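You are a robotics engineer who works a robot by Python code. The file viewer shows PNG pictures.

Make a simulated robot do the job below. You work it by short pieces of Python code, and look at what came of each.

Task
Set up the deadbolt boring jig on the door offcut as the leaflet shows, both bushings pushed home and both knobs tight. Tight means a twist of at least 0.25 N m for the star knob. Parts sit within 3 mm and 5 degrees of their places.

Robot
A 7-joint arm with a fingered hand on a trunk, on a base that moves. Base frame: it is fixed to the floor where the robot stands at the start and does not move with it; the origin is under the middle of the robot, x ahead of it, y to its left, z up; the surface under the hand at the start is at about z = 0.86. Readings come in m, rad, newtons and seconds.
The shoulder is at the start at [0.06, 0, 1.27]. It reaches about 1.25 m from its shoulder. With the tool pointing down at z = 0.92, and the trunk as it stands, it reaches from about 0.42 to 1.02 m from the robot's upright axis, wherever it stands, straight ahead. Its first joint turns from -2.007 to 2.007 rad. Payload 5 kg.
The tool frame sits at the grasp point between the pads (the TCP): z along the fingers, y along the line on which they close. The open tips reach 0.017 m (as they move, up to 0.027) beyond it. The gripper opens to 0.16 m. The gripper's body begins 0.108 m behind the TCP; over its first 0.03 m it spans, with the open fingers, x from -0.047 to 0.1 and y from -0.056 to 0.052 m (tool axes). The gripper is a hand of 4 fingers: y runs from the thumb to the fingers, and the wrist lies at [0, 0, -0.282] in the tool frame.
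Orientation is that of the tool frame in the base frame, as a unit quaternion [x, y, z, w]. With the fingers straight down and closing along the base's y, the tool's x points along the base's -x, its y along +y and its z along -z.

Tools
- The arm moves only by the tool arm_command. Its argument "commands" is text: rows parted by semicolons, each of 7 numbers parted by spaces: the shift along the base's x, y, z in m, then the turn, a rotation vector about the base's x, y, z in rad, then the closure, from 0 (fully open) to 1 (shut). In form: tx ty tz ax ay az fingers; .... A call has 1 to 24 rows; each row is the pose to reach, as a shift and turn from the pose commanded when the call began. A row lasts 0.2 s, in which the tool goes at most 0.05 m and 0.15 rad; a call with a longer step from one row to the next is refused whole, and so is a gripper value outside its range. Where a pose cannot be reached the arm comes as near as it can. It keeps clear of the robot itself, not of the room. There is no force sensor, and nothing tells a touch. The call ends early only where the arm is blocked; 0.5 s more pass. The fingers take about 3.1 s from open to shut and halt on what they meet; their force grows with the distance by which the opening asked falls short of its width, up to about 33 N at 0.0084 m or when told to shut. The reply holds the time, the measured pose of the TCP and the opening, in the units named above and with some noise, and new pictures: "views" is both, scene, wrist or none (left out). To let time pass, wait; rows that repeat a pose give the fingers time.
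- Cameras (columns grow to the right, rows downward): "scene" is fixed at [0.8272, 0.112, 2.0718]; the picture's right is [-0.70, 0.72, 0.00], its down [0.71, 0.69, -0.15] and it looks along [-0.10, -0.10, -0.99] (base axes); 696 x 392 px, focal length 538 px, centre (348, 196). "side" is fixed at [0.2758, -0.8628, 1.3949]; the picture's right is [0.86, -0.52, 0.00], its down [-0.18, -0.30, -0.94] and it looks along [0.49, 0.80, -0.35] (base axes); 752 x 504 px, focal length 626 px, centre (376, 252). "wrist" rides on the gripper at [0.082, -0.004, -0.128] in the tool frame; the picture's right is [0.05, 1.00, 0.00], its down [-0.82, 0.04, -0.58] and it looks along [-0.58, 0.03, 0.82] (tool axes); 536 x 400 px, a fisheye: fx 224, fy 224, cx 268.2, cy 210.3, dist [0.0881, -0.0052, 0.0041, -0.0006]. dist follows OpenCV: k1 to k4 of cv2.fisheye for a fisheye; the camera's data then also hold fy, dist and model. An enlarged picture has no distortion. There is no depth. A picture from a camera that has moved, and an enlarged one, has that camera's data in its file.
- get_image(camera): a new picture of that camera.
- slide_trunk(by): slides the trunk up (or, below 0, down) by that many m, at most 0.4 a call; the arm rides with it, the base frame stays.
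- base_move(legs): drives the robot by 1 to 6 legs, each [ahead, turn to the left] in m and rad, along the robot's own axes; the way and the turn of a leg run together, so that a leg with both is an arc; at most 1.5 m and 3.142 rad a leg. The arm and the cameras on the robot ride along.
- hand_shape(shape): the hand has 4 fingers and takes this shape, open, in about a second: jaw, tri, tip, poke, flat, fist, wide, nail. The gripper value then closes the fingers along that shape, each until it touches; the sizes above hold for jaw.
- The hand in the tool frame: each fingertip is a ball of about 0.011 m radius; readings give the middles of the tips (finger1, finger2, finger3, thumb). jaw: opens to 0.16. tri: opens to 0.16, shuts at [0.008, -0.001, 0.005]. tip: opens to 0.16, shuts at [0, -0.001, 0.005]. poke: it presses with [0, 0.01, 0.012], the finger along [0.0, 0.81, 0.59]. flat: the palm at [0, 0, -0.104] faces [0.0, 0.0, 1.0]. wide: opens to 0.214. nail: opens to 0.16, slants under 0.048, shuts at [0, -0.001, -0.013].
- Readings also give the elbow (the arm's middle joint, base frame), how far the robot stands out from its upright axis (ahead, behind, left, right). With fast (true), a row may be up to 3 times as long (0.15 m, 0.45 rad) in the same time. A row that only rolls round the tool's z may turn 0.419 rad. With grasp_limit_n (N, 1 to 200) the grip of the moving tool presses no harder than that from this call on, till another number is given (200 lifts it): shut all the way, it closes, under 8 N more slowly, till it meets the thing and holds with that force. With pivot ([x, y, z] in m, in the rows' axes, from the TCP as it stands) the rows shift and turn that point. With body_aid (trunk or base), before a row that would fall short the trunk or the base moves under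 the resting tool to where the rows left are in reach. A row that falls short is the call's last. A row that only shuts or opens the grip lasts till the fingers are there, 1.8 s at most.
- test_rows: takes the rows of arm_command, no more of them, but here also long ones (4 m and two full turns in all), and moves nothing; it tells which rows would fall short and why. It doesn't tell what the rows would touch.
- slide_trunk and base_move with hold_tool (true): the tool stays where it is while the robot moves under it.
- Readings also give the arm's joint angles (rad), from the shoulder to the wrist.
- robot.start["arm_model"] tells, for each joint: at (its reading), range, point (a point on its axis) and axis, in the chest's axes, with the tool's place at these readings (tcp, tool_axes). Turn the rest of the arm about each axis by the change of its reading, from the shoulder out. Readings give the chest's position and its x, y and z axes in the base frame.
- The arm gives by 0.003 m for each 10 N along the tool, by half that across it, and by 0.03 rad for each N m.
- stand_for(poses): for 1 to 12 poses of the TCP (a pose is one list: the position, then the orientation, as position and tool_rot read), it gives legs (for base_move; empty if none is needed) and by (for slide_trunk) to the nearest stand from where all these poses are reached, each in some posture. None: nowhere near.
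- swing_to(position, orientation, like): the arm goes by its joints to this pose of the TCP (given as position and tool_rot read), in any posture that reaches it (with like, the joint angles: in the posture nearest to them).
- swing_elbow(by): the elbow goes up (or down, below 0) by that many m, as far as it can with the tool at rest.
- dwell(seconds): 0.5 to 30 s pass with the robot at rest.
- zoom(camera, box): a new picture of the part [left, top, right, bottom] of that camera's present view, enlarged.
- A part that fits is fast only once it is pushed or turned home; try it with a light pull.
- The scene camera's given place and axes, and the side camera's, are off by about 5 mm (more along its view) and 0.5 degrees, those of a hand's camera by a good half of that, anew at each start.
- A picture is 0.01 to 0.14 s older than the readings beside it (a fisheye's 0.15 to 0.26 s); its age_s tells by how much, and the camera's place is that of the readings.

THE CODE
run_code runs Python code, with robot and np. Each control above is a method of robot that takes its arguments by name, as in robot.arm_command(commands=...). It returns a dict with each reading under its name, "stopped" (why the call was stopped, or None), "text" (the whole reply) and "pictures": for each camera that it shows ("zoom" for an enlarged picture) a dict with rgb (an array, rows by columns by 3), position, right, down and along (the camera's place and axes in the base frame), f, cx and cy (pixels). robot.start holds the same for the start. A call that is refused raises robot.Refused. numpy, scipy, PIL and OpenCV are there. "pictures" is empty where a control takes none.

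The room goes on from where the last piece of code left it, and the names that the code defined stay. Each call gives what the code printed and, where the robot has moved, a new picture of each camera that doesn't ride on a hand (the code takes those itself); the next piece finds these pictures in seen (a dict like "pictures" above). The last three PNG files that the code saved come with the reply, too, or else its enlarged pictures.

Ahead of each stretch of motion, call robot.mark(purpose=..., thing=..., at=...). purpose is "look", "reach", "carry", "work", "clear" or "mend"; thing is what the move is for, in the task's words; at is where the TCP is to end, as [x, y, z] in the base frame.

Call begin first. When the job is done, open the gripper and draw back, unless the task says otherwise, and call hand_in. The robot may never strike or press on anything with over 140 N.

Request:
begin()

```text
The code runs in /workdir/runs/start0.
t: 0.0
position: [0.5648, 0.2961, 1.2168]
tool_rot: [0.0, 1.0, 0.0, 0.0]
opening: 0.1602
shape: jaw
fingertips: [[0.0297, 0.0903, 0.0067], [-0.0001, 0.09, 0.007], [-0.0299, 0.09, 0.0068], [0.0001, -0.0925, 0.0039]]
joint angles: [-0.152, 0.326, 0.452, 1.902, -0.173, 0.951, -0.885]
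elbow: [0.2511, 0.0488, 1.7321]
trunk travel left (down, up): [-0.625, 0.365]
robot x, y, heading: [0.0021, -0.0037, 0.004]
stands out: [0.633, 0.31, 0.398, 0.35]
chest position: [-0.0008, 0.0005, 1.2696]
chest axes: [[1.0, 0.0, -0.0001], [0.0, 1.0, -0.0002], [0.0001, 0.0002, 1.0]]
at 0 s; pictures: scene, side
```

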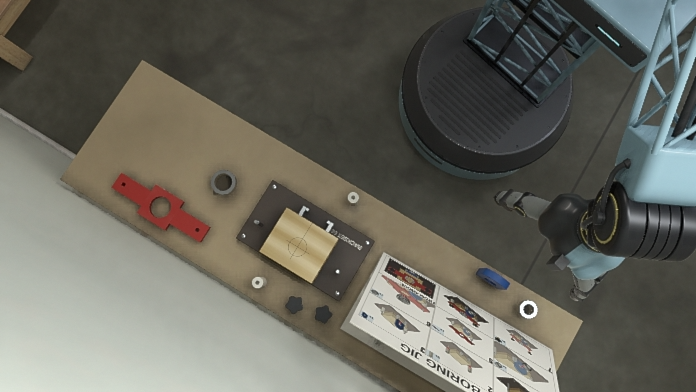

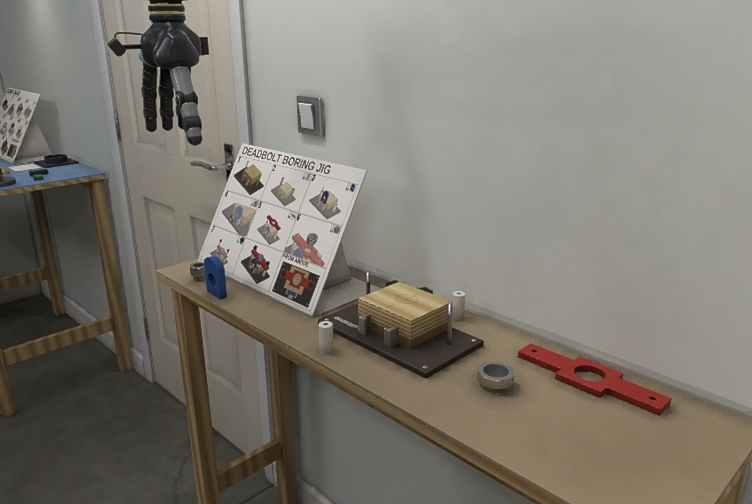

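```python
from PIL import Image
import json
print(robot.start.keys())
print(robot.start['arm_model'])
def save(p,name):
    Image.fromarray(p['rgb']).save(name)
z=robot.zoom(camera='side',box=[190,135,380,325]); save(z['pictures']['zoom'],'a.png'); print(z['pictures']['zoom']['rgb'].shape)
z=robot.zoom(camera='scene',box=[335,245,565,392]); save(z['pictures']['zoom'],'b.png')
z=robot.zoom(camera='scene',box=[220,170,390,330]); save(z['pictures']['zoom'],'c.png')
print(z['text'])
```

```text
dict_keys(['stopped', 'text', 't', 'position', 'tool_rot', 'opening', 'shape', 'fingertips', 'joint angles', 'elbow', 'trunk travel left (down, up)', 'robot x, y, heading', 'stands out', 'chest position', 'chest axes', 'pictures', 'arm_model'])
{'at': [-0.15237, 0.3262, 0.45291, 1.90293, -0.17296, 0.95068, -0.88523], 'range': [[-1.95477, 1.95477], [-0.31416, 2.70526], [-2.56563, 2.56563], [0.03491, 2.56563], [-2.86234, 2.86234], [-2.00713, 2.00713], [-3.00197, 3.00197]], 'point': [[0.0599, -0.0002, -0.0999], [0.0599, -0.0002, 0.0001], [0.1073, 0.0071, 0.1419], [0.2515, 0.0483, 0.4605], [0.3682, 0.1342, 0.4095], [0.5656, 0.2957, 0.2274], [0.5656, 0.2957, 0.1574]], 'axis': [[0.0001, 0.0002, -1.0], [-0.1518, 0.9884, 0.0001], [0.3166, 0.0485, 0.9473], [-0.5462, 0.8258, 0.1403], [0.6299, 0.5154, -0.581], [-0.6331, 0.774, 0.0002], [-0.0001, 0.0002, -1.0]], 'slides': [False, False, False, False, False, False, False], 'tcp': [0.5656, 0.2957, -0.0543], 'tool_axes': [[-1.0, 0.0, 0.0001], [0.0, 1.0, 0.0002], [-0.0001, 0.0002, -1.0]]}
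(504, 752, 3)
2.45 times; it has an f, cx and cy of its own
at 0 s; pictures: a.png, b.png, c.png
```

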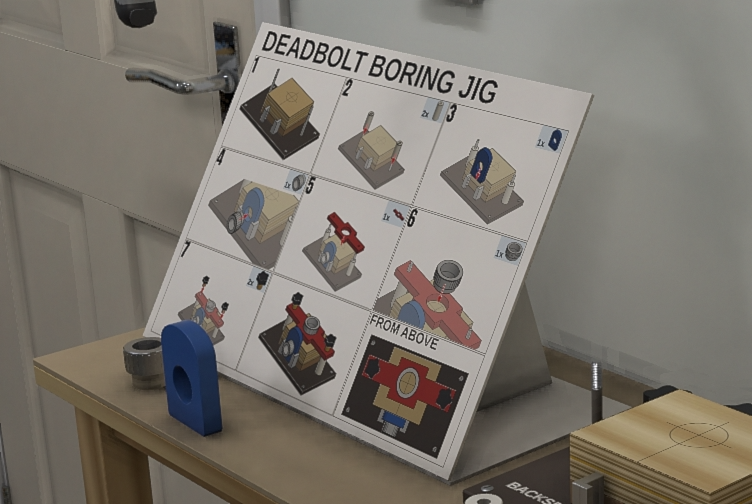

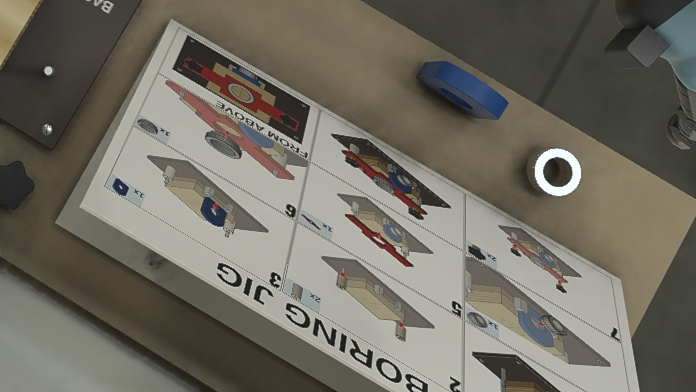

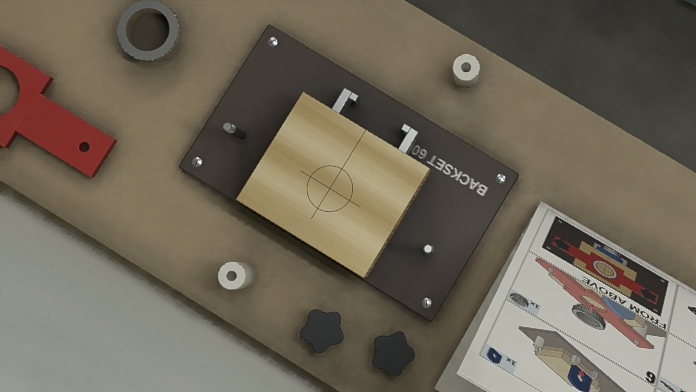

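```python
def zm(cam,box,name):
    z=robot.zoom(camera=cam,box=box); p=z['pictures']['zoom']; save(p,name); return p
zm('side',[215,150,315,215],'a.png')
zm('side',[270,165,370,230],'b.png')
zm('side',[205,190,305,255],'c.png')
```

```text
at 0 s; pictures: a.png, b.png, c.png
```

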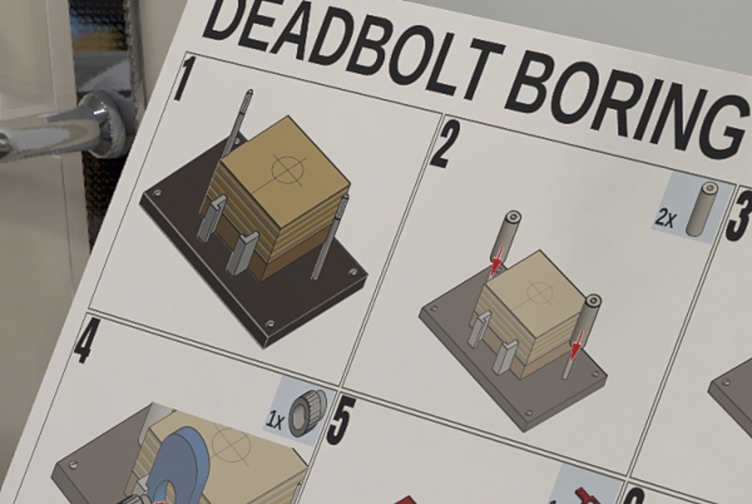

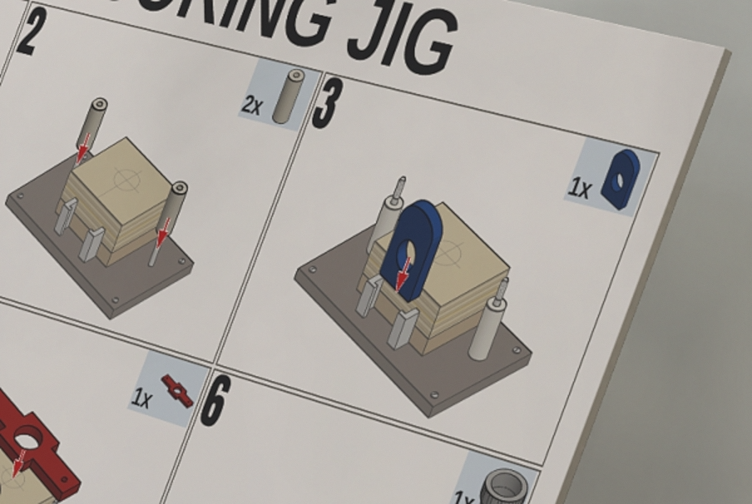

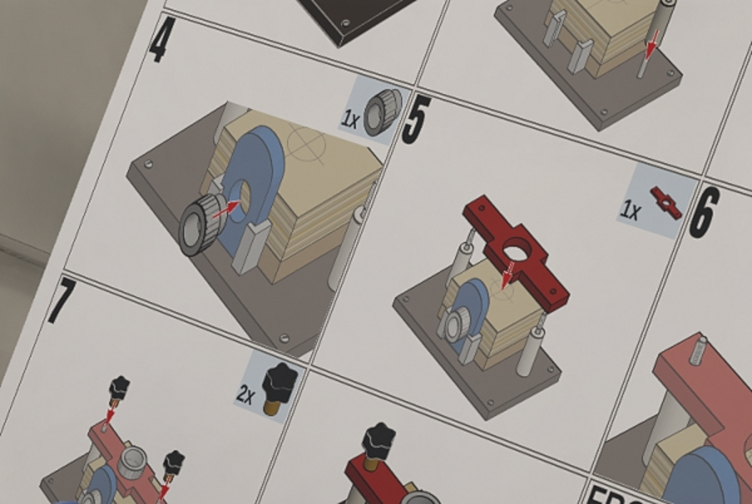

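```python
zm('side',[255,210,355,275],'a.png')
zm('side',[190,225,290,290],'b.png')
zm('side',[235,245,335,310],'c.png')
```

```text
at 0 s; pictures: a.png, b.png, c.png
```

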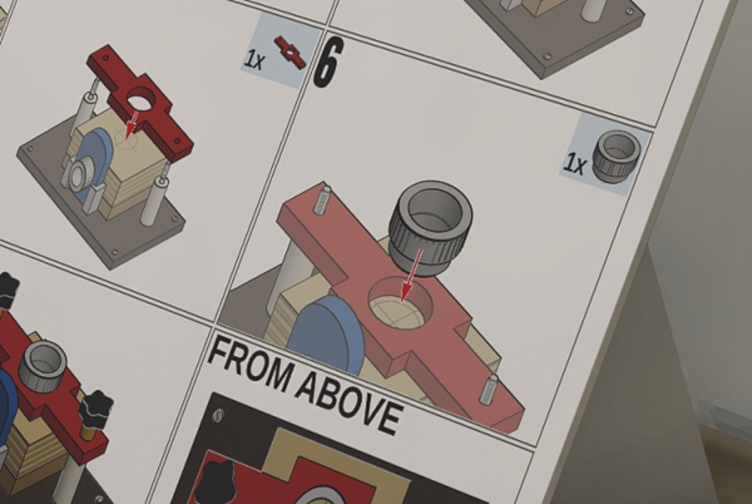

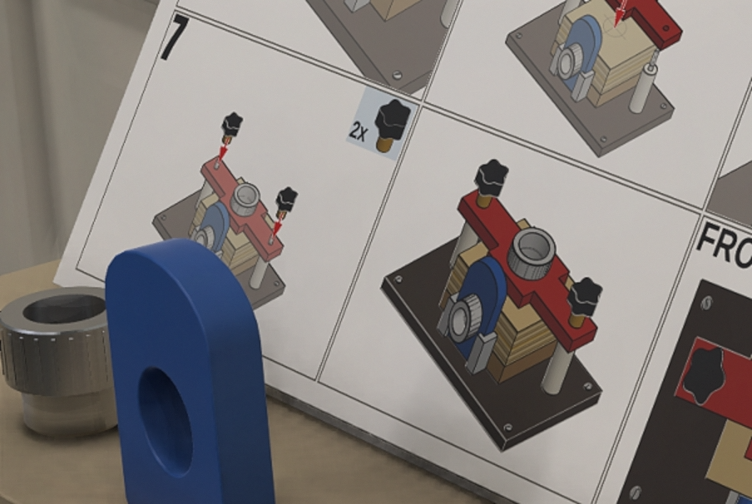

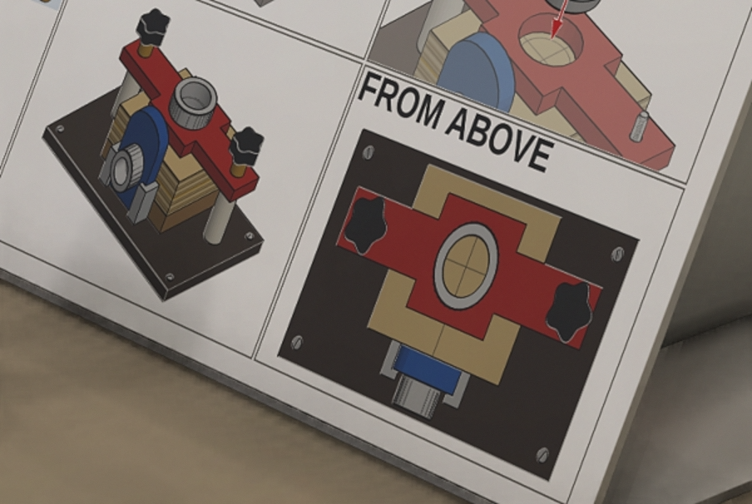

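```python
zm('side',[310,260,490,380],'a.png')
zm('side',[465,325,680,430],'b.png')
zm('side',[160,235,260,305],'c.png')
```

```text
at 0 s; pictures: a.png, b.png, c.png
```

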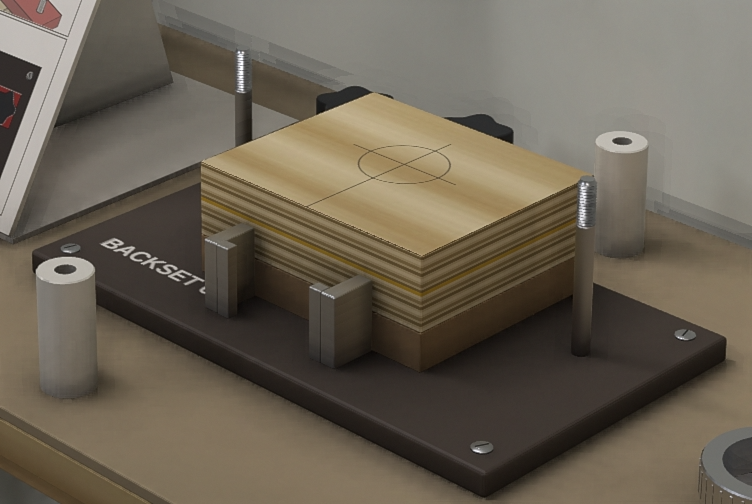

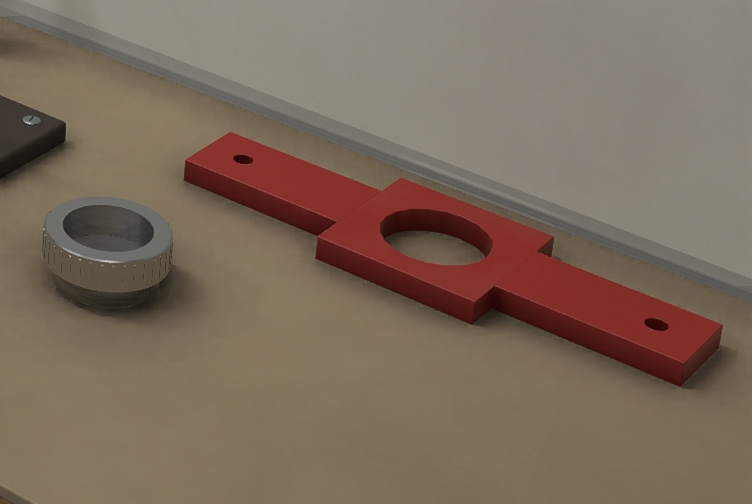

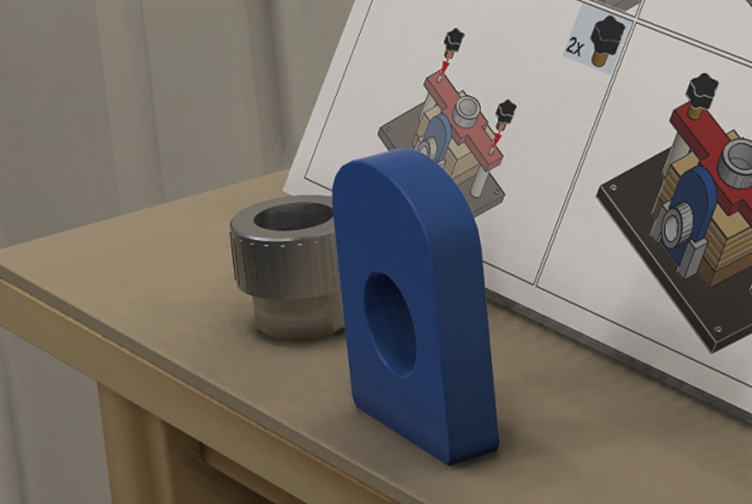

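```python
import cv2
from scipy.spatial.transform import Rotation as Rot
from scipy.optimize import least_squares
np.set_printoptions(precision=4,suppress=True,linewidth=150)
def ray(p,u,v):
    d=np.array(p['along'])+np.array(p['right'])*(u-p['cx'])/p['f']+np.array(p['down'])*(v-p['cy'])/p['f']
    return np.array(p['position']),d/np.linalg.norm(d)
def onz(p,u,v,z):
    o,d=ray(p,u,v); return o+d*(z-o[2])/d[2]
def proj(p,X):
    X=np.atleast_2d(X)-np.array(p['position'])
    zz=X@np.array(p['along'])
    return np.stack([p['cx']+p['f']*(X@np.array(p['right']))/zz,p['cy']+p['f']*(X@np.array(p['down']))/zz],-1)
def tri(*obs):
    A=np.zeros((3,3));b=np.zeros(3);rs=[]
    for p,u,v in obs:
        o,d=ray(p,u,v);M=np.eye(3)-np.outer(d,d);A+=M;b+=M@o;rs.append((o,M))
    X=np.linalg.solve(A,b)
    return X,[float(np.linalg.norm(M@(X-o))) for o,M in rs]
S1=zm('scene',[230,175,346,240],'a.png')
S2=zm('scene',[270,200,386,265],'b.png')
S3=zm('scene',[240,262,356,327],'c.png')
for k,v in S1.items():
    if k!='rgb': print(k,v)
for c in ('scene','side'):
    print({k:v for k,v in robot.start['pictures'][c].items() if k!='rgb'})
```

```text
position [0.8272 0.112  2.0718]
right [-0.6974  0.7167  0.    ]
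down [ 0.7091  0.69   -0.1453]
along [-0.1041 -0.1013 -0.9894]
f 3231.0
cx 708.0
cy 127.0
age_s 0.101
{'position': array([0.8272, 0.112 , 2.0718]), 'right': array([-0.6974,  0.7167,  0.    ]), 'down': array([ 0.7091,  0.69  , -0.1453]), 'along': array([-0.1041, -0.1013, -0.9894]), 'f': 538.5, 'cx': 348.0, 'cy': 196.0, 'age_s': 0.101}
{'position': array([ 0.2758, -0.8628,  1.3949]), 'right': array([ 0.8552, -0.5184,  0.    ]), 'down': array([-0.1809, -0.2984, -0.9371]), 'along': array([ 0.4858,  0.8014, -0.349 ]), 'f': 625.5, 'cx': 376.0, 'cy': 252.0, 'age_s': 0.089}
at 0 s; pictures: a.png, b.png, c.png
```

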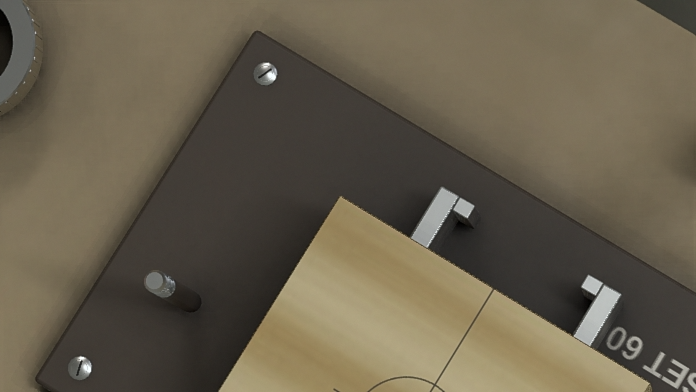

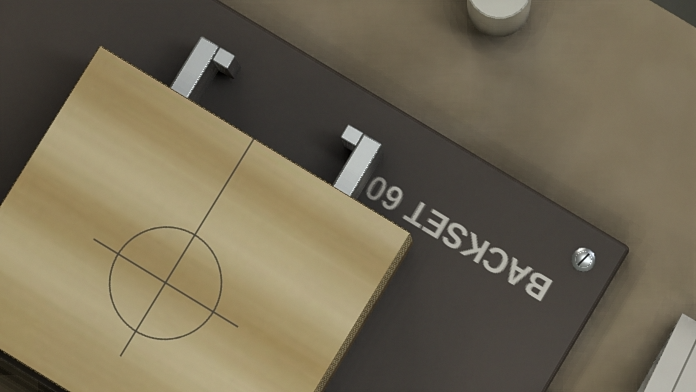

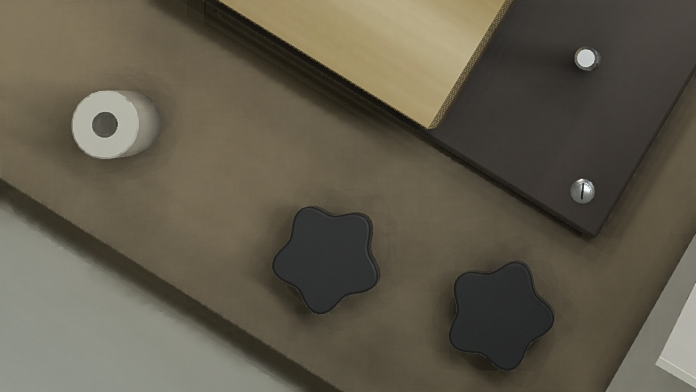

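```python
D1=zm('side',[310,265,435,349],'a.png')
D2=zm('side',[380,280,505,364],'b.png')
D3=zm('side',[380,330,505,414],'c.png')
```

```text
at 0 s; pictures: a.png, b.png, c.png
```

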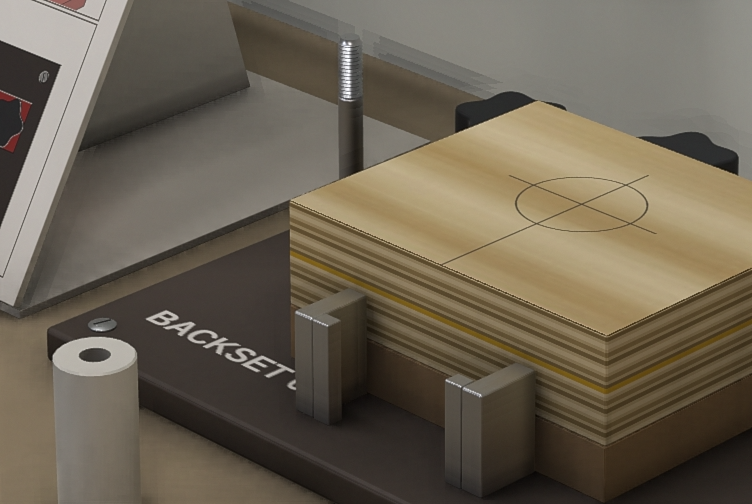

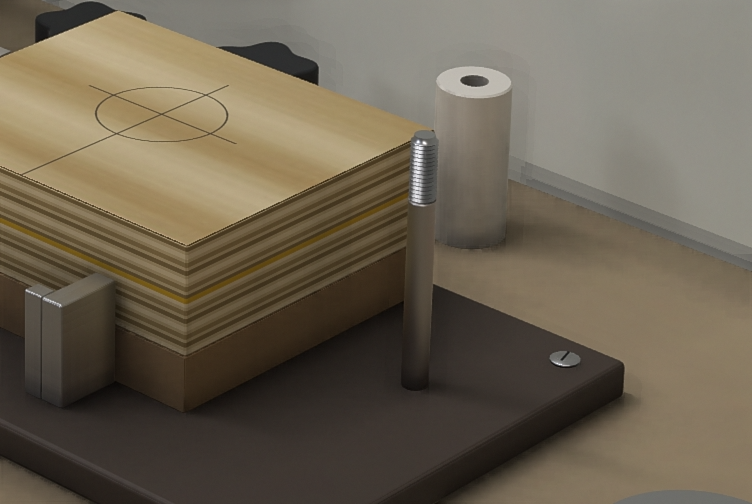

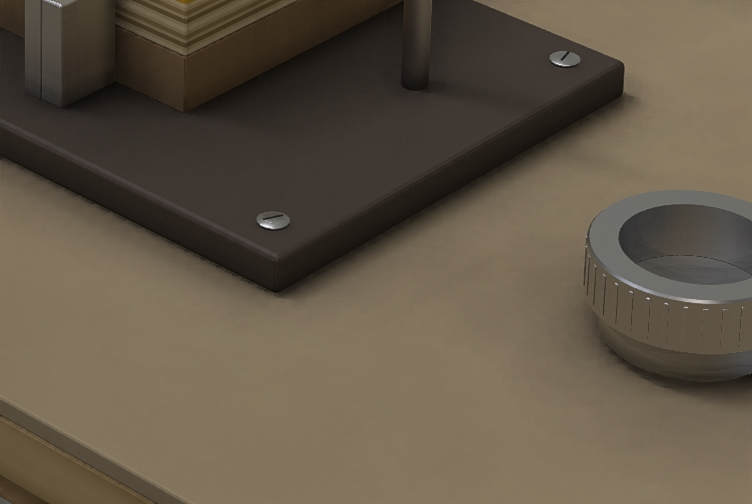

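```python
S4=zm('scene',[105,168,221,233],'a.png')
S5=zm('scene',[145,180,261,245],'b.png')
S6=zm('scene',[450,260,566,325],'c.png')
```

```text
at 0 s; pictures: a.png, b.png, c.png
```

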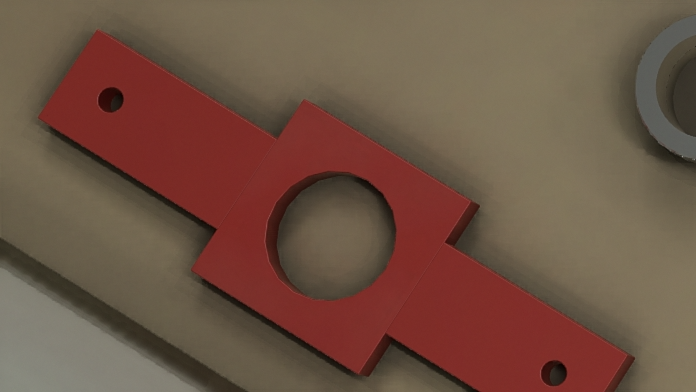

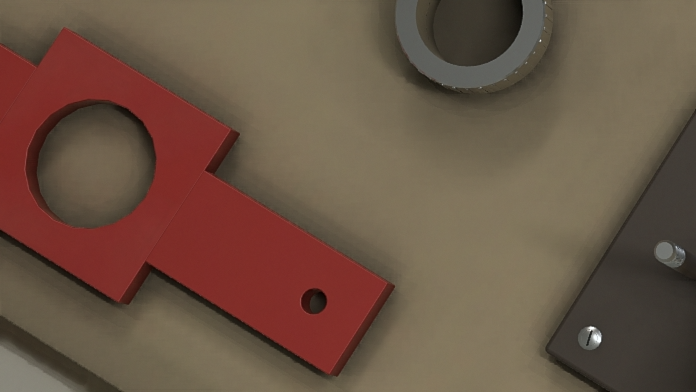

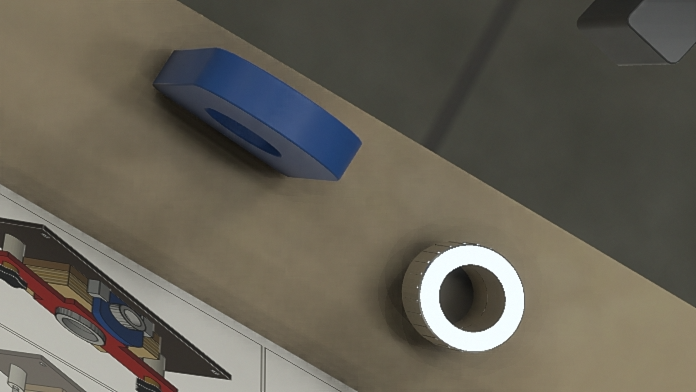

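```python
S7=zm('scene',[300,165,416,230],'a.png')
S8=zm('scene',[170,155,286,220],'b.png')
D4=zm('side',[160,235,285,319],'c.png')
```

```text
at 0 s; pictures: a.png, b.png, c.png
```

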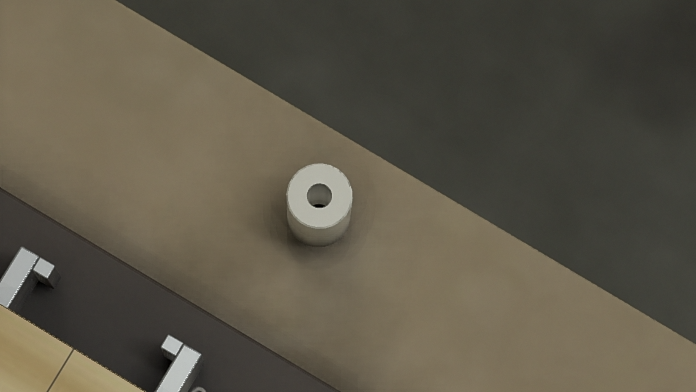

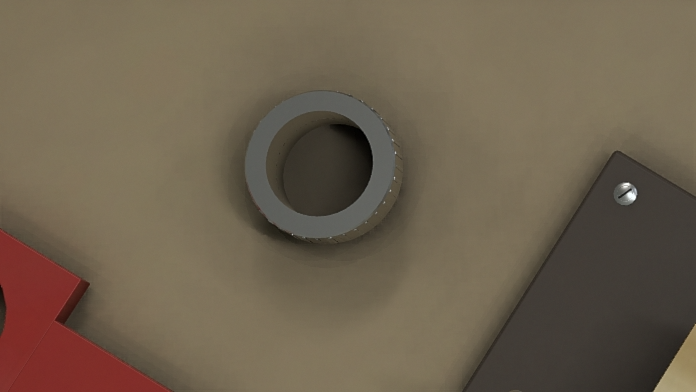

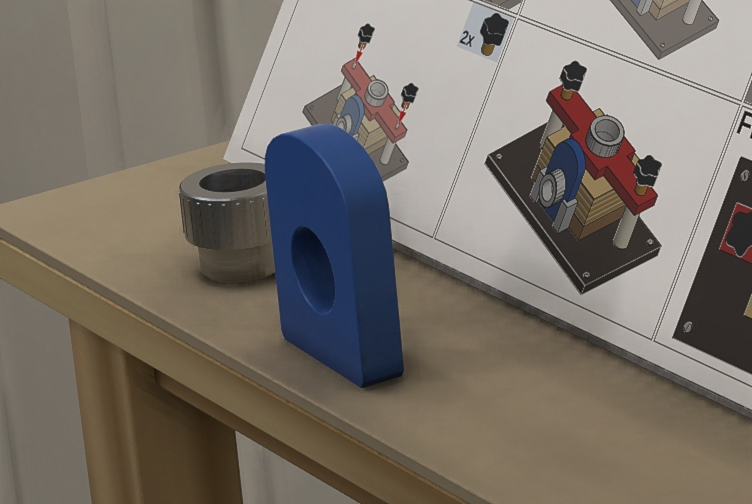

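```python
D5=zm('side',[470,330,595,414],'a.png')
D6=zm('side',[555,340,680,424],'b.png')
D7=zm('side',[290,295,415,379],'c.png')
```

```text
at 0 s; pictures: a.png, b.png, c.png
```

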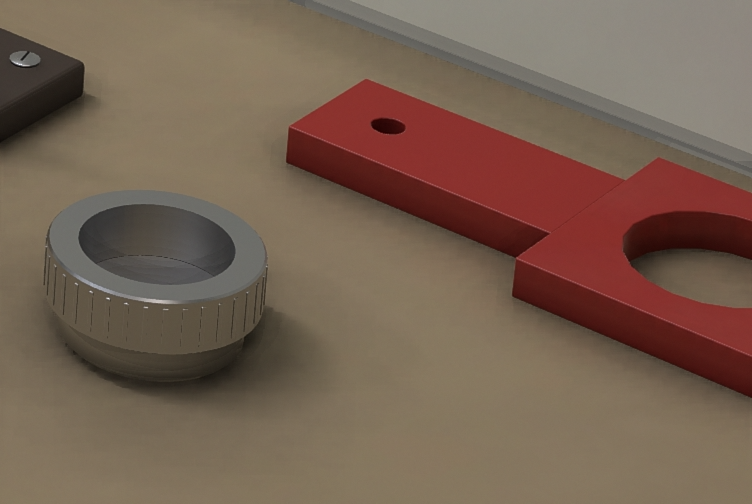

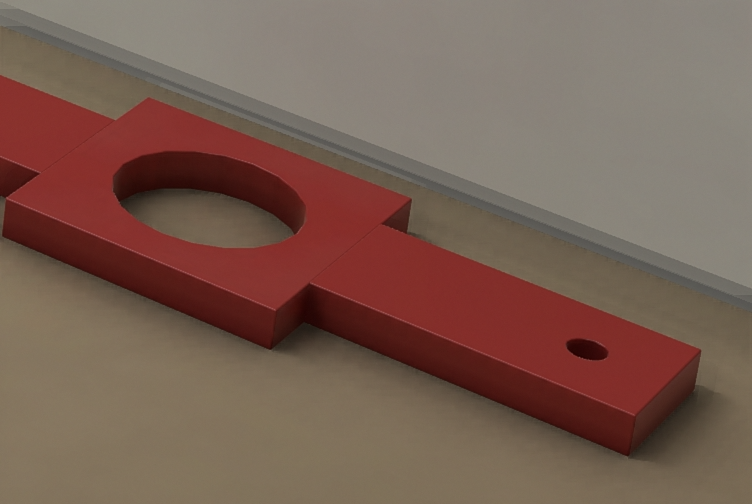

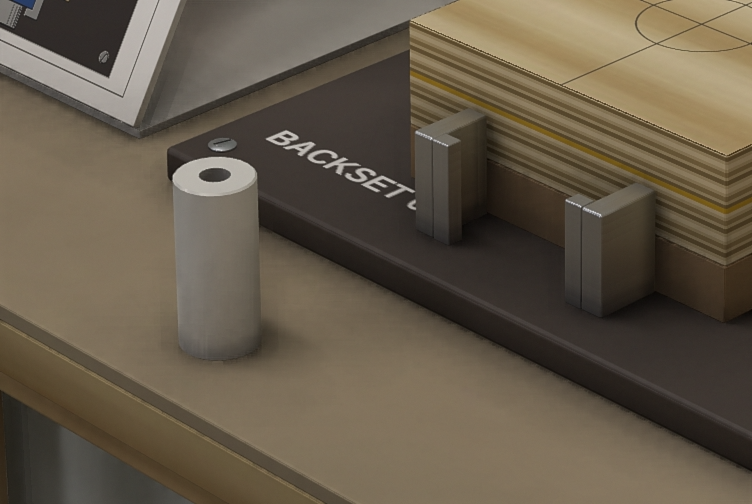

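```python
pts={
'cross':[(S2,165.5,283),(D1,581.5,204)],
'wood_fl':[(S2,410,234),(D1,290.5,202)],
'wood_fr':[(S2,100.5,46),(D1,607,335)],
'wood_bl':[(S3,427,128),(D1,539.5,100)],
'line_front':[(S2,253,140),(D1,442,264)],
'screw_fr':[(S1,265.5,73.5),(D3,273,219)],
'screw_br':[(S1,80,367.5),(D3,564.5,58)],
'screw_fl':[(S2,583,259),(D1,102.5,324)],
'studR':[(S1,154.5,280.5),(D2,425,134)],
'studL':[(S3,585.5,58),(D1,350,38)],
'spFar':[(S3,105,124.5),(D2,474.5,81)],
'spNear':[(S7,319.5,195.5),(D7,213.5,175)],
'bigB':[(S8,319.5,163),(D5,156.5,243)],
'redH1':[(S5,314,300.5),(D5,388,126)],
'redH2':[(S4,110.5,99.5),(D6,587,349)],
'redC':[(S4,331,236),(D6,209,199)],
'redc1':[(S5,389,282),(D5,289,128)],
'redc2':[(S5,331,374),(D5,366,79)],
'redc3':[(S4,97,30),(D6,635,416)],
'redc4':[(S4,38,118),(D6,701,350)],
'redm1':[(S4,473,202),(D5,516,260)],
'redm2':[(S4,303,99),(D6,275,310)],
'redm3':[(S4,191,270),(D6,411,199)],
'redm4':[(S4,361,374),(D5,659,158)],
'smallB':[(S6,472,297.5),(D4,234,180)],
'gR_out':[(S1,442,187),(D7,601,214)],
'gL_out':[(S2,381,145),(D7,415,131)],
}
P={}
for k,o in pts.items():
    X,r=tri(*o);P[k]=X;print(k,X,np.round(r,4))
```

```text
cross [ 0.8599 -0.0066  0.9183] [0.0002 0.0002]
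wood_fl [0.7869 0.0434 0.9168] [0.0003 0.0003]
wood_fr [ 0.8165 -0.0836  0.9187] [0.0005 0.0005]
wood_bl [0.8938 0.068  0.9178] [0.0001 0.0001]
line_front [ 0.8019 -0.0202  0.9183] [0.0001 0.0001]
screw_fr [ 0.803  -0.146   0.8665] [0.0008 0.0008]
screw_br [ 0.9291 -0.1163  0.8665] [0.0005 0.0005]
screw_fl [0.7467 0.0931 0.8647] [0.0003 0.0003]
studR [ 0.883  -0.1045  0.9452] [0.0003 0.0003]
studL [0.8369 0.0915 0.9433] [0.0001 0.0001]
spFar [ 0.9735 -0.0156  0.9062] [0.0001 0.0001]
spNear [0.699  0.0029 0.9058] [0.0003 0.0003]
bigB [ 0.875  -0.2331  0.8815] [0.0009 0.0009]
redH1 [ 0.9916 -0.2004  0.8661] [0.0007 0.0007]
redH2 [ 1.0375 -0.3958  0.8674] [0.0012 0.0012]
redC [ 1.0148 -0.2981  0.8663] [0.001 0.001]
redc1 [ 0.9675 -0.1857  0.8654] [0.0009 0.0009]
redc2 [ 1.0063 -0.1763  0.8656] [0.0009 0.0009]
redc3 [ 1.0232 -0.4196  0.8669] [0.0013 0.0013]
redc4 [ 1.0615 -0.4105  0.8671] [0.0013 0.0013]
redm1 [ 0.9691 -0.2696  0.8656] [0.0013 0.0013]
redm2 [ 0.9865 -0.3437  0.8669] [0.0009 0.0009]
redm3 [ 1.0602 -0.3262  0.8666] [0.001 0.001]
redm4 [ 1.0428 -0.2523  0.8659] [0.0013 0.0013]
smallB [0.6078 0.443  0.8843] [0.0004 0.0004]
gR_out [ 0.788  -0.0627  0.8985] [0.0005 0.0005]
gL_out [0.7704 0.0121 0.8975] [0.0003 0.0003]
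at 0 s; pictures: none, as the robot has not moved
```

```python
SC=robot.start['pictures']['scene'];SD=robot.start['pictures']['side']
bv=P['studL']-P['studR'];bv[2]=0;bv/=np.linalg.norm(bv);av=np.array([bv[1],-bv[0],0]);O=P['cross']*[1,1,0]
print(av,np.degrees(np.arctan2(av[1],av[0])))
def J(X): X=np.array(X)-O; return np.array([X@av,X@bv,X[2]])
for k in P: print(k,J(P[k]))
zt=0.854
print('table',[J(onz(SC,u,v,zt)) for u,v in [(142,60),(583,321),(59,181),(300,330)]])
L1=zm('scene',[330,245,446,345],'a.png')
L2=zm('side',[225,135,380,240],'b.png')
L3=zm('scene',[470,300,600,392],'c.png')
```

```text
[0.9735 0.2286 0.    ] 13.216844244895173
cross [0.     0.     0.9183]
wood_fl [-0.0597  0.0654  0.9168]
wood_fr [-0.0599 -0.065   0.9187]
wood_bl [0.05   0.0648 0.9178]
line_front [-0.0596  0.      0.9183]
screw_fr [-0.0873 -0.1227  0.8665]
screw_br [ 0.0422 -0.1227  0.8665]
screw_fl [-0.0875  0.123   0.8647]
studR [ 0.     -0.1006  0.9452]
studL [0.     0.1007 0.9433]
spFar [ 0.1085 -0.0347  0.9062]
spNear [-0.1545  0.046   0.9058]
bigB [-0.0371 -0.224   0.8815]
redH1 [ 0.0838 -0.2188  0.8661]
redH2 [ 0.0839 -0.4195  0.8674]
redC [ 0.0842 -0.3192  0.8663]
redc1 [ 0.0638 -0.1989  0.8654]
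redc2 [ 0.1037 -0.1986  0.8656]
redc3 [ 0.0645 -0.4394  0.8669]
redc4 [ 0.1039 -0.4393  0.8671]
redm1 [ 0.0461 -0.281   0.8656]
redm2 [ 0.0461 -0.3571  0.8669]
redm3 [ 0.1219 -0.3569  0.8666]
redm4 [ 0.1218 -0.281   0.8659]
smallB [-0.1426  0.4954  0.8843]
gR_out [-0.0829 -0.0382  0.8985]
gL_out [-0.0829  0.0386  0.8975]
table [array([-0.1858, -0.5564,  0.854 ]), array([-0.1862,  0.6199,  0.854 ]), array([ 0.1538, -0.5556,  0.854 ]), array([0.1525, 0.0939, 0.854 ])]
at 0 s; pictures: a.png, b.png, c.png
```

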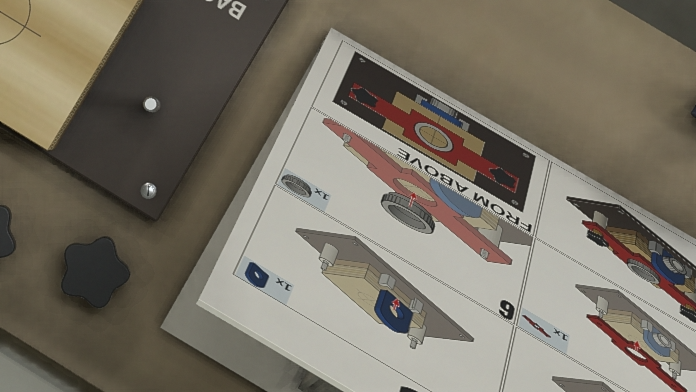

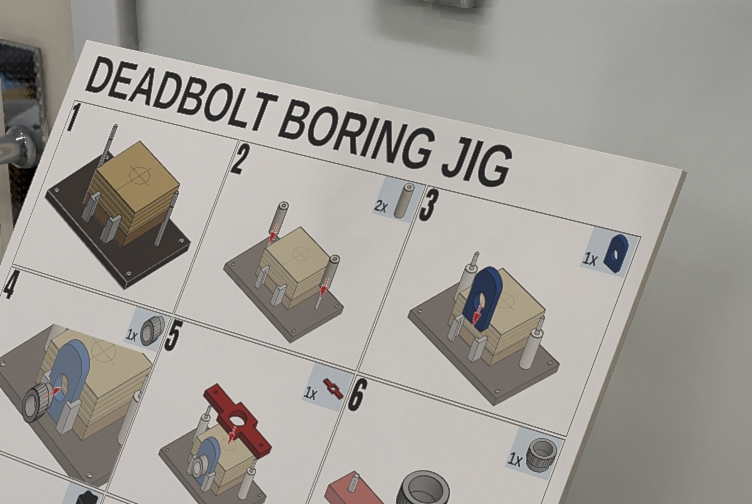

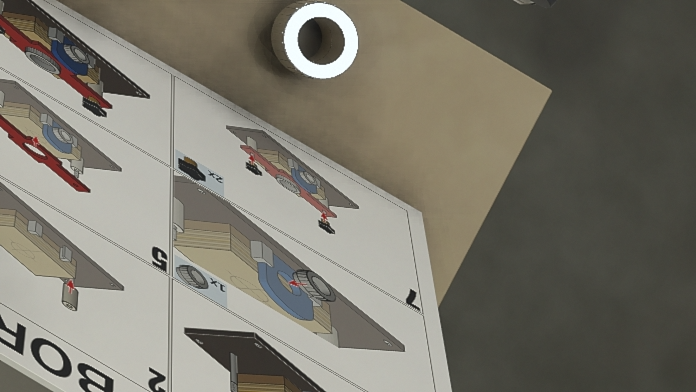

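```python
for k,o in {'leafTR':[(L1,199,302),(L2,683,169)],'leafBR':[(L1,331,29),(D7,134,125)],'leafBL':[(L3,422,211),(D4,224,160)]}.items():
    X,r=tri(*o);print(k,J(X),r)
# blue plate
print('blue bottom (side)',[J(onz(D4,u,v,0.8545)) for u,v in [(283,338),(363,387),(403,377)]])
print('blue bottom (scene)',[J(onz(S6,u,v,0.8545)) for u,v in [(153,86),(174,51)]])
def ona(p,u,v,a):
    o,d=ray(p,u,v); return o+d*(a-(o-O)@av)/(d@av)
def onb(p,u,v,b):
    o,d=ray(p,u,v); return o+d*(b-(o-O)@bv)/(d@bv)
print('guides',[J(onz(S2,u,v,0.898)) for u,v in [(202,37),(219,47),(234,56),(226,71),(212,62),(171,88),(187,97),(349,125),(341,139),(355,147),(364,134),(381,145),(333,186),(350,196)]])
print('knobs',[J(onz(S3,u,v,0.89)) for u,v in [(325,259),(501,315.5)]])
print(tri((S3,501,315.5),(D1,512,103)),tri((S3,325,259),(D1,682,147)))
H1=zm('side',[100,20,225,160],'a.png')
H2=zm('scene',[480,170,630,310],'b.png')
zm('side',[375,262,455,315],'c.png')
```

```text
leafTR [0.0618 0.1679 1.1188] [0.0008434025570199799, 0.0008434025570200933]
leafBR [-0.089   0.1655  0.8569] [0.00023283559940866783, 0.00023283559940866097]
leafBL [-0.0967  0.5904  0.8532] [0.0005915319325812176, 0.0005915319325810019]
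blue bottom (side) [array([-0.1711,  0.4163,  0.8545]), array([-0.1729,  0.3604,  0.8545]), array([-0.1587,  0.3579,  0.8545])]
blue bottom (scene) [array([-0.1534,  0.3664,  0.8545]), array([-0.1687,  0.3668,  0.8545])]
guides [array([-0.0833, -0.0379,  0.898 ]), array([-0.0833, -0.0306,  0.898 ]), array([-0.0833, -0.0242,  0.898 ]), array([-0.0771, -0.0238,  0.898 ]), array([-0.0773, -0.0299,  0.898 ]), array([-0.0615, -0.0377,  0.898 ]), array([-0.0617, -0.031 ,  0.898 ]), array([-0.0834,  0.0251,  0.898 ]), array([-0.0775,  0.0252,  0.898 ]), array([-0.0776,  0.0311,  0.898 ]), array([-0.0834,  0.0315,  0.898 ]), array([-0.0831,  0.0389,  0.898 ]), array([-0.0613,  0.0317,  0.898 ]), array([-0.0614,  0.0388,  0.898 ])]
knobs [array([0.1097, 0.0564, 0.89  ]), array([0.0941, 0.1209, 0.89  ])]
(array([0.9247, 0.1324, 0.8863]), [0.0005536200035654502, 0.0005536200035652947]) (array([0.9545, 0.0731, 0.8854]), [0.0002495321756612057, 0.0002495321756609697])
at 0 s; pictures: a.png, b.png, c.png
```

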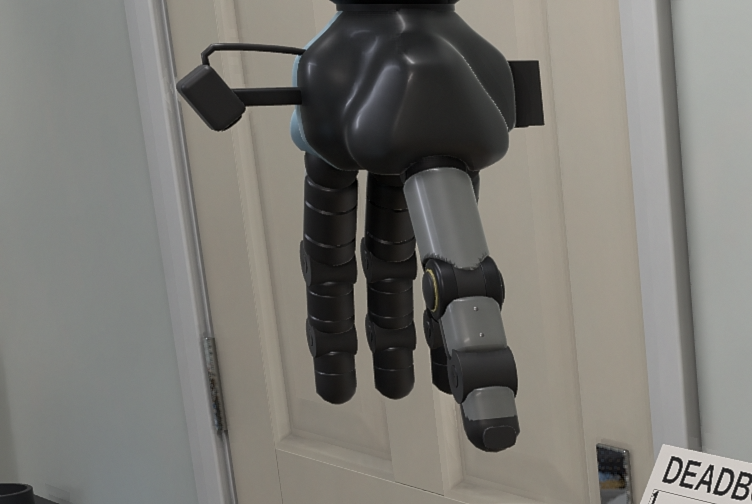

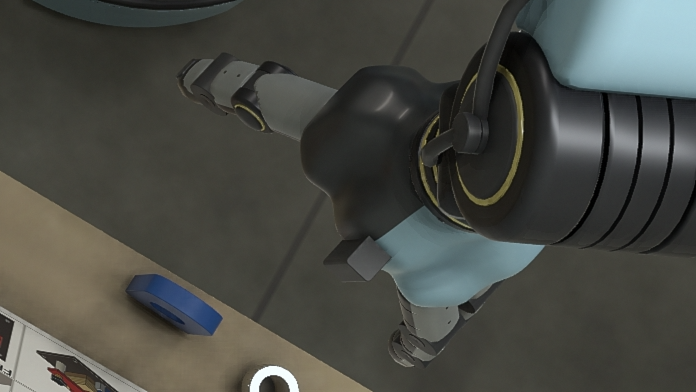

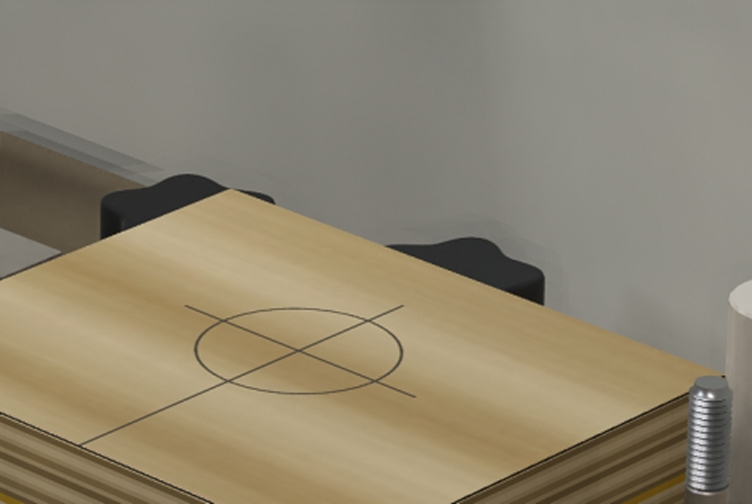

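```python
W1=zm('scene',[0,90,140,220],'a.png')
W2=zm('side',[620,370,752,504],'b.png')
W3=zm('side',[220,360,400,504],'c.png')
# hand outline on the plane y = tcp y
def ony(p,u,v,y):
    o,d=ray(p,u,v); return o+d*(y-o[1])/d[1]
tcp=np.array(robot.start['position'])
for n,(u,v) in {'blockTR':(539,60),'blockBR':(543,125),'camL':(177,87),'camB':(222,131),'camT':(205,65),'wristL':(335,5),'wristR':(456,5)}.items():
    print(n,ony(H1,u,v,tcp[1])-tcp)
print('thumb',proj(H1,tcp+[0,-0.0925,-0.0039]),'f1',proj(H1,tcp+[-0.0297,0.0903,-0.0067]),'f2',proj(H1,tcp+[0,0.09,-0.007]))
print('block',tri((H1,539,60),(H2,368,258))[0]-tcp)
```

```text
blockTR [0.0642 0.     0.1488]
blockBR [ 0.0633 -0.      0.1182]
camL [-0.1049  0.      0.1393]
camB [-0.088   0.      0.1195]
camT [-0.0915  0.      0.1486]
wristL [-0.0303  0.      0.1744]
wristR [0.0262 0.     0.1743]
thumb [[494.3518 409.865 ]] f1 [[339.8746 369.3851]] f2 [[397.1333 365.5655]]
block [0.0607 0.0022 0.1502]
at 0 s; pictures: a.png, b.png, c.png
```

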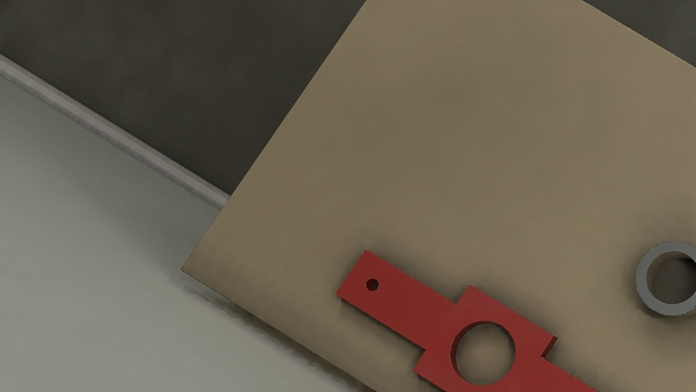

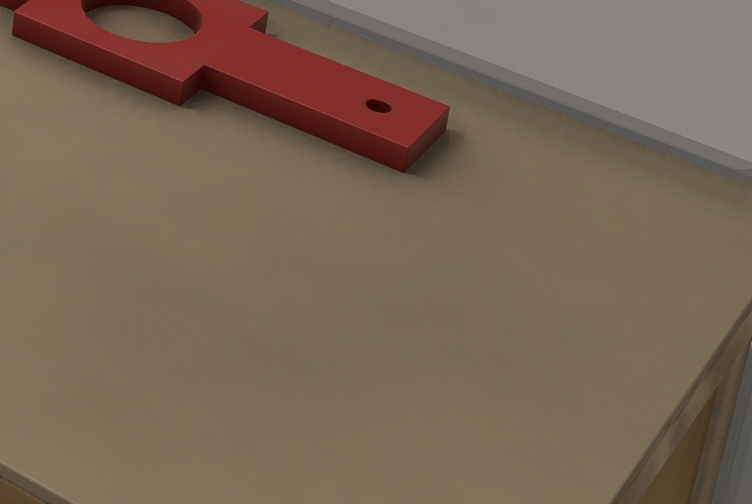

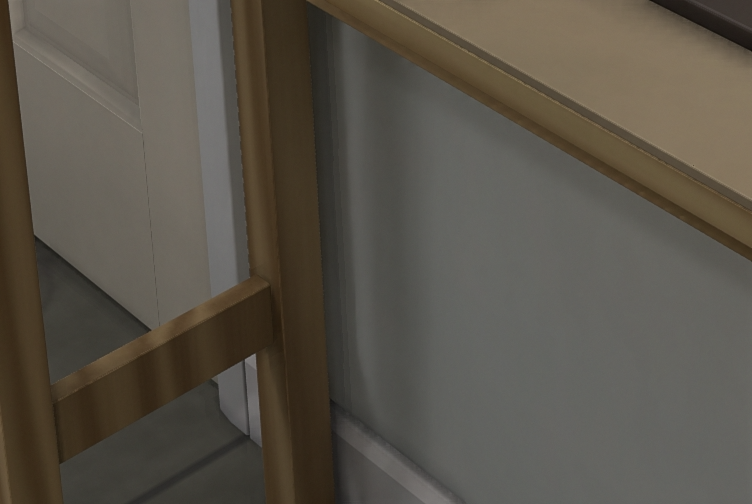

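```python
for z in (0,0.05,0.1,0.15):
    print(z,'scene skirting floor edge',J(onz(W1,0,53,z)),J(onz(W1,230,195,z)),' top',J(onz(W1,0,74,z)),J(onz(W1,222,210,z)))
    print('   side top',J(onz(W3,335,402,z)),J(onz(W3,462,502,z)),' floor',J(onz(W3,252,438,z)),J(onz(W3,35,235,z)))
w=robot.get_image(camera='wrist');print(w['text']);p=w['pictures']['wrist'];print({k:v for k,v in p.items() if k!='rgb'});save(p,'a.png');WR0=p
```

```text
0 scene skirting floor edge [ 0.1436 -1.4058  0.    ] [ 0.1442 -1.0344  0.    ]  top [ 0.1668 -1.3887  0.    ] [ 0.1659 -1.0318  0.    ]
   side top [0.2168 0.6632 0.    ] [0.2171 0.4828 0.    ]  floor [0.1331 0.6779 0.    ] [0.1509 1.0848 0.    ]
0.05 scene skirting floor edge [ 0.14   -1.3689  0.05  ] [ 0.1406 -1.0065  0.05  ]  top [ 0.1626 -1.3522  0.05  ] [ 0.1618 -1.0039  0.05  ]
   side top [0.1817 0.6143 0.05  ] [0.1819 0.4404 0.05  ]  floor [0.1009 0.6285 0.05  ] [0.1181 1.0208 0.05  ]
0.1 scene skirting floor edge [ 0.1364 -1.332   0.1   ] [ 0.137  -0.9785  0.1   ]  top [ 0.1585 -1.3157  0.1   ] [ 0.1577 -0.9761  0.1   ]
   side top [0.1465 0.5654 0.1   ] [0.1468 0.398  0.1   ]  floor [0.0687 0.5791 0.1   ] [0.0852 0.9569 0.1   ]
0.15 scene skirting floor edge [ 0.1328 -1.2951  0.15  ] [ 0.1334 -0.9506  0.15  ]  top [ 0.1543 -1.2792  0.15  ] [ 0.1536 -0.9482  0.15  ]
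   side top [0.1113 0.5166 0.15  ] [0.1116 0.3556 0.15  ]  floor [0.0366 0.5297 0.15  ] [0.0524 0.8929 0.15  ]
taken
{'position': array([0.4863, 0.2921, 1.342 ]), 'right': array([-0.0512,  0.9987, -0.0014]), 'down': array([0.8156, 0.0426, 0.577 ]), 'along': array([ 0.5763,  0.0284, -0.8167]), 'f': 224.0, 'cx': 268.2, 'cy': 210.3, 'fy': 224.0, 'dist': array([ 0.0881, -0.0052,  0.0041, -0.0006]), 'model': 'fisheye', 'age_s': 0.207}
at 0 s; pictures: a.png
```

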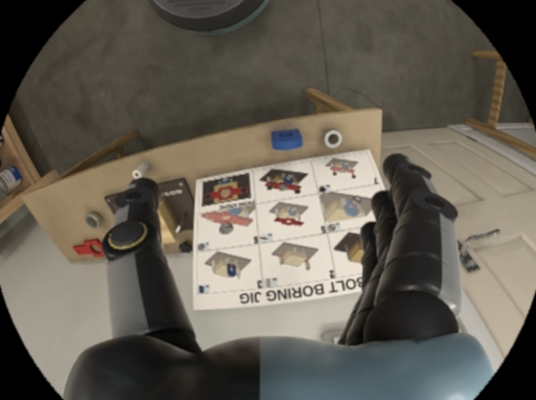

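```python
print(robot.start['position'],robot.start['tool_rot'])
for i in range(4):
    w=robot.get_image(camera='wrist');p=w['pictures']['wrist'];print(p['position'],p['along'],p['right'],list(w.keys()))
A1=zm('wrist',[262,112,351,178],'a.png')
A2=zm('wrist',[125,150,214,216],'b.png')
A3=zm('wrist',[170,240,270,315],'c.png')
for p in (A1,A2,A3): print({k:v for k,v in p.items() if k!='rgb'})
```

```text
[0.5648, 0.2961, 1.2168] [0.0, 1.0, 0.0, 0.0]
[0.4863 0.2921 1.342 ] [ 0.5763  0.0284 -0.8167] [-0.0512  0.9987 -0.0014] ['stopped', 'text', 'taken', 'pictures']
[0.4863 0.2921 1.342 ] [ 0.5763  0.0284 -0.8167] [-0.0512  0.9987 -0.0014] ['stopped', 'text', 'taken', 'pictures']
[0.4863 0.2921 1.342 ] [ 0.5763  0.0284 -0.8167] [-0.0512  0.9987 -0.0014] ['stopped', 'text', 'taken', 'pictures']
[0.4863 0.2921 1.342 ] [ 0.5763  0.0284 -0.8167] [-0.0512  0.9987 -0.0014] ['stopped', 'text', 'taken', 'pictures']
{'position': array([0.4863, 0.2921, 1.342 ]), 'right': array([-0.0512,  0.9987, -0.0014]), 'down': array([0.8156, 0.0426, 0.577 ]), 'along': array([ 0.5763,  0.0284, -0.8167]), 'f': 1242.1, 'cx': 35.8, 'cy': 655.0, 'age_s': 0.207}
{'position': array([0.4863, 0.2921, 1.342 ]), 'right': array([-0.0512,  0.9987, -0.0014]), 'down': array([0.8156, 0.0426, 0.577 ]), 'along': array([ 0.5763,  0.0284, -0.8167]), 'f': 1113.3, 'cx': 809.1, 'cy': 422.6, 'age_s': 0.207}
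{'position': array([0.4863, 0.2921, 1.342 ]), 'right': array([-0.0512,  0.9987, -0.0014]), 'down': array([0.8156, 0.0426, 0.577 ]), 'along': array([ 0.5763,  0.0284, -0.8167]), 'f': 1078.0, 'cx': 526.8, 'cy': -84.6, 'age_s': 0.207}
at 0 s; pictures: a.png, b.png, c.png
```

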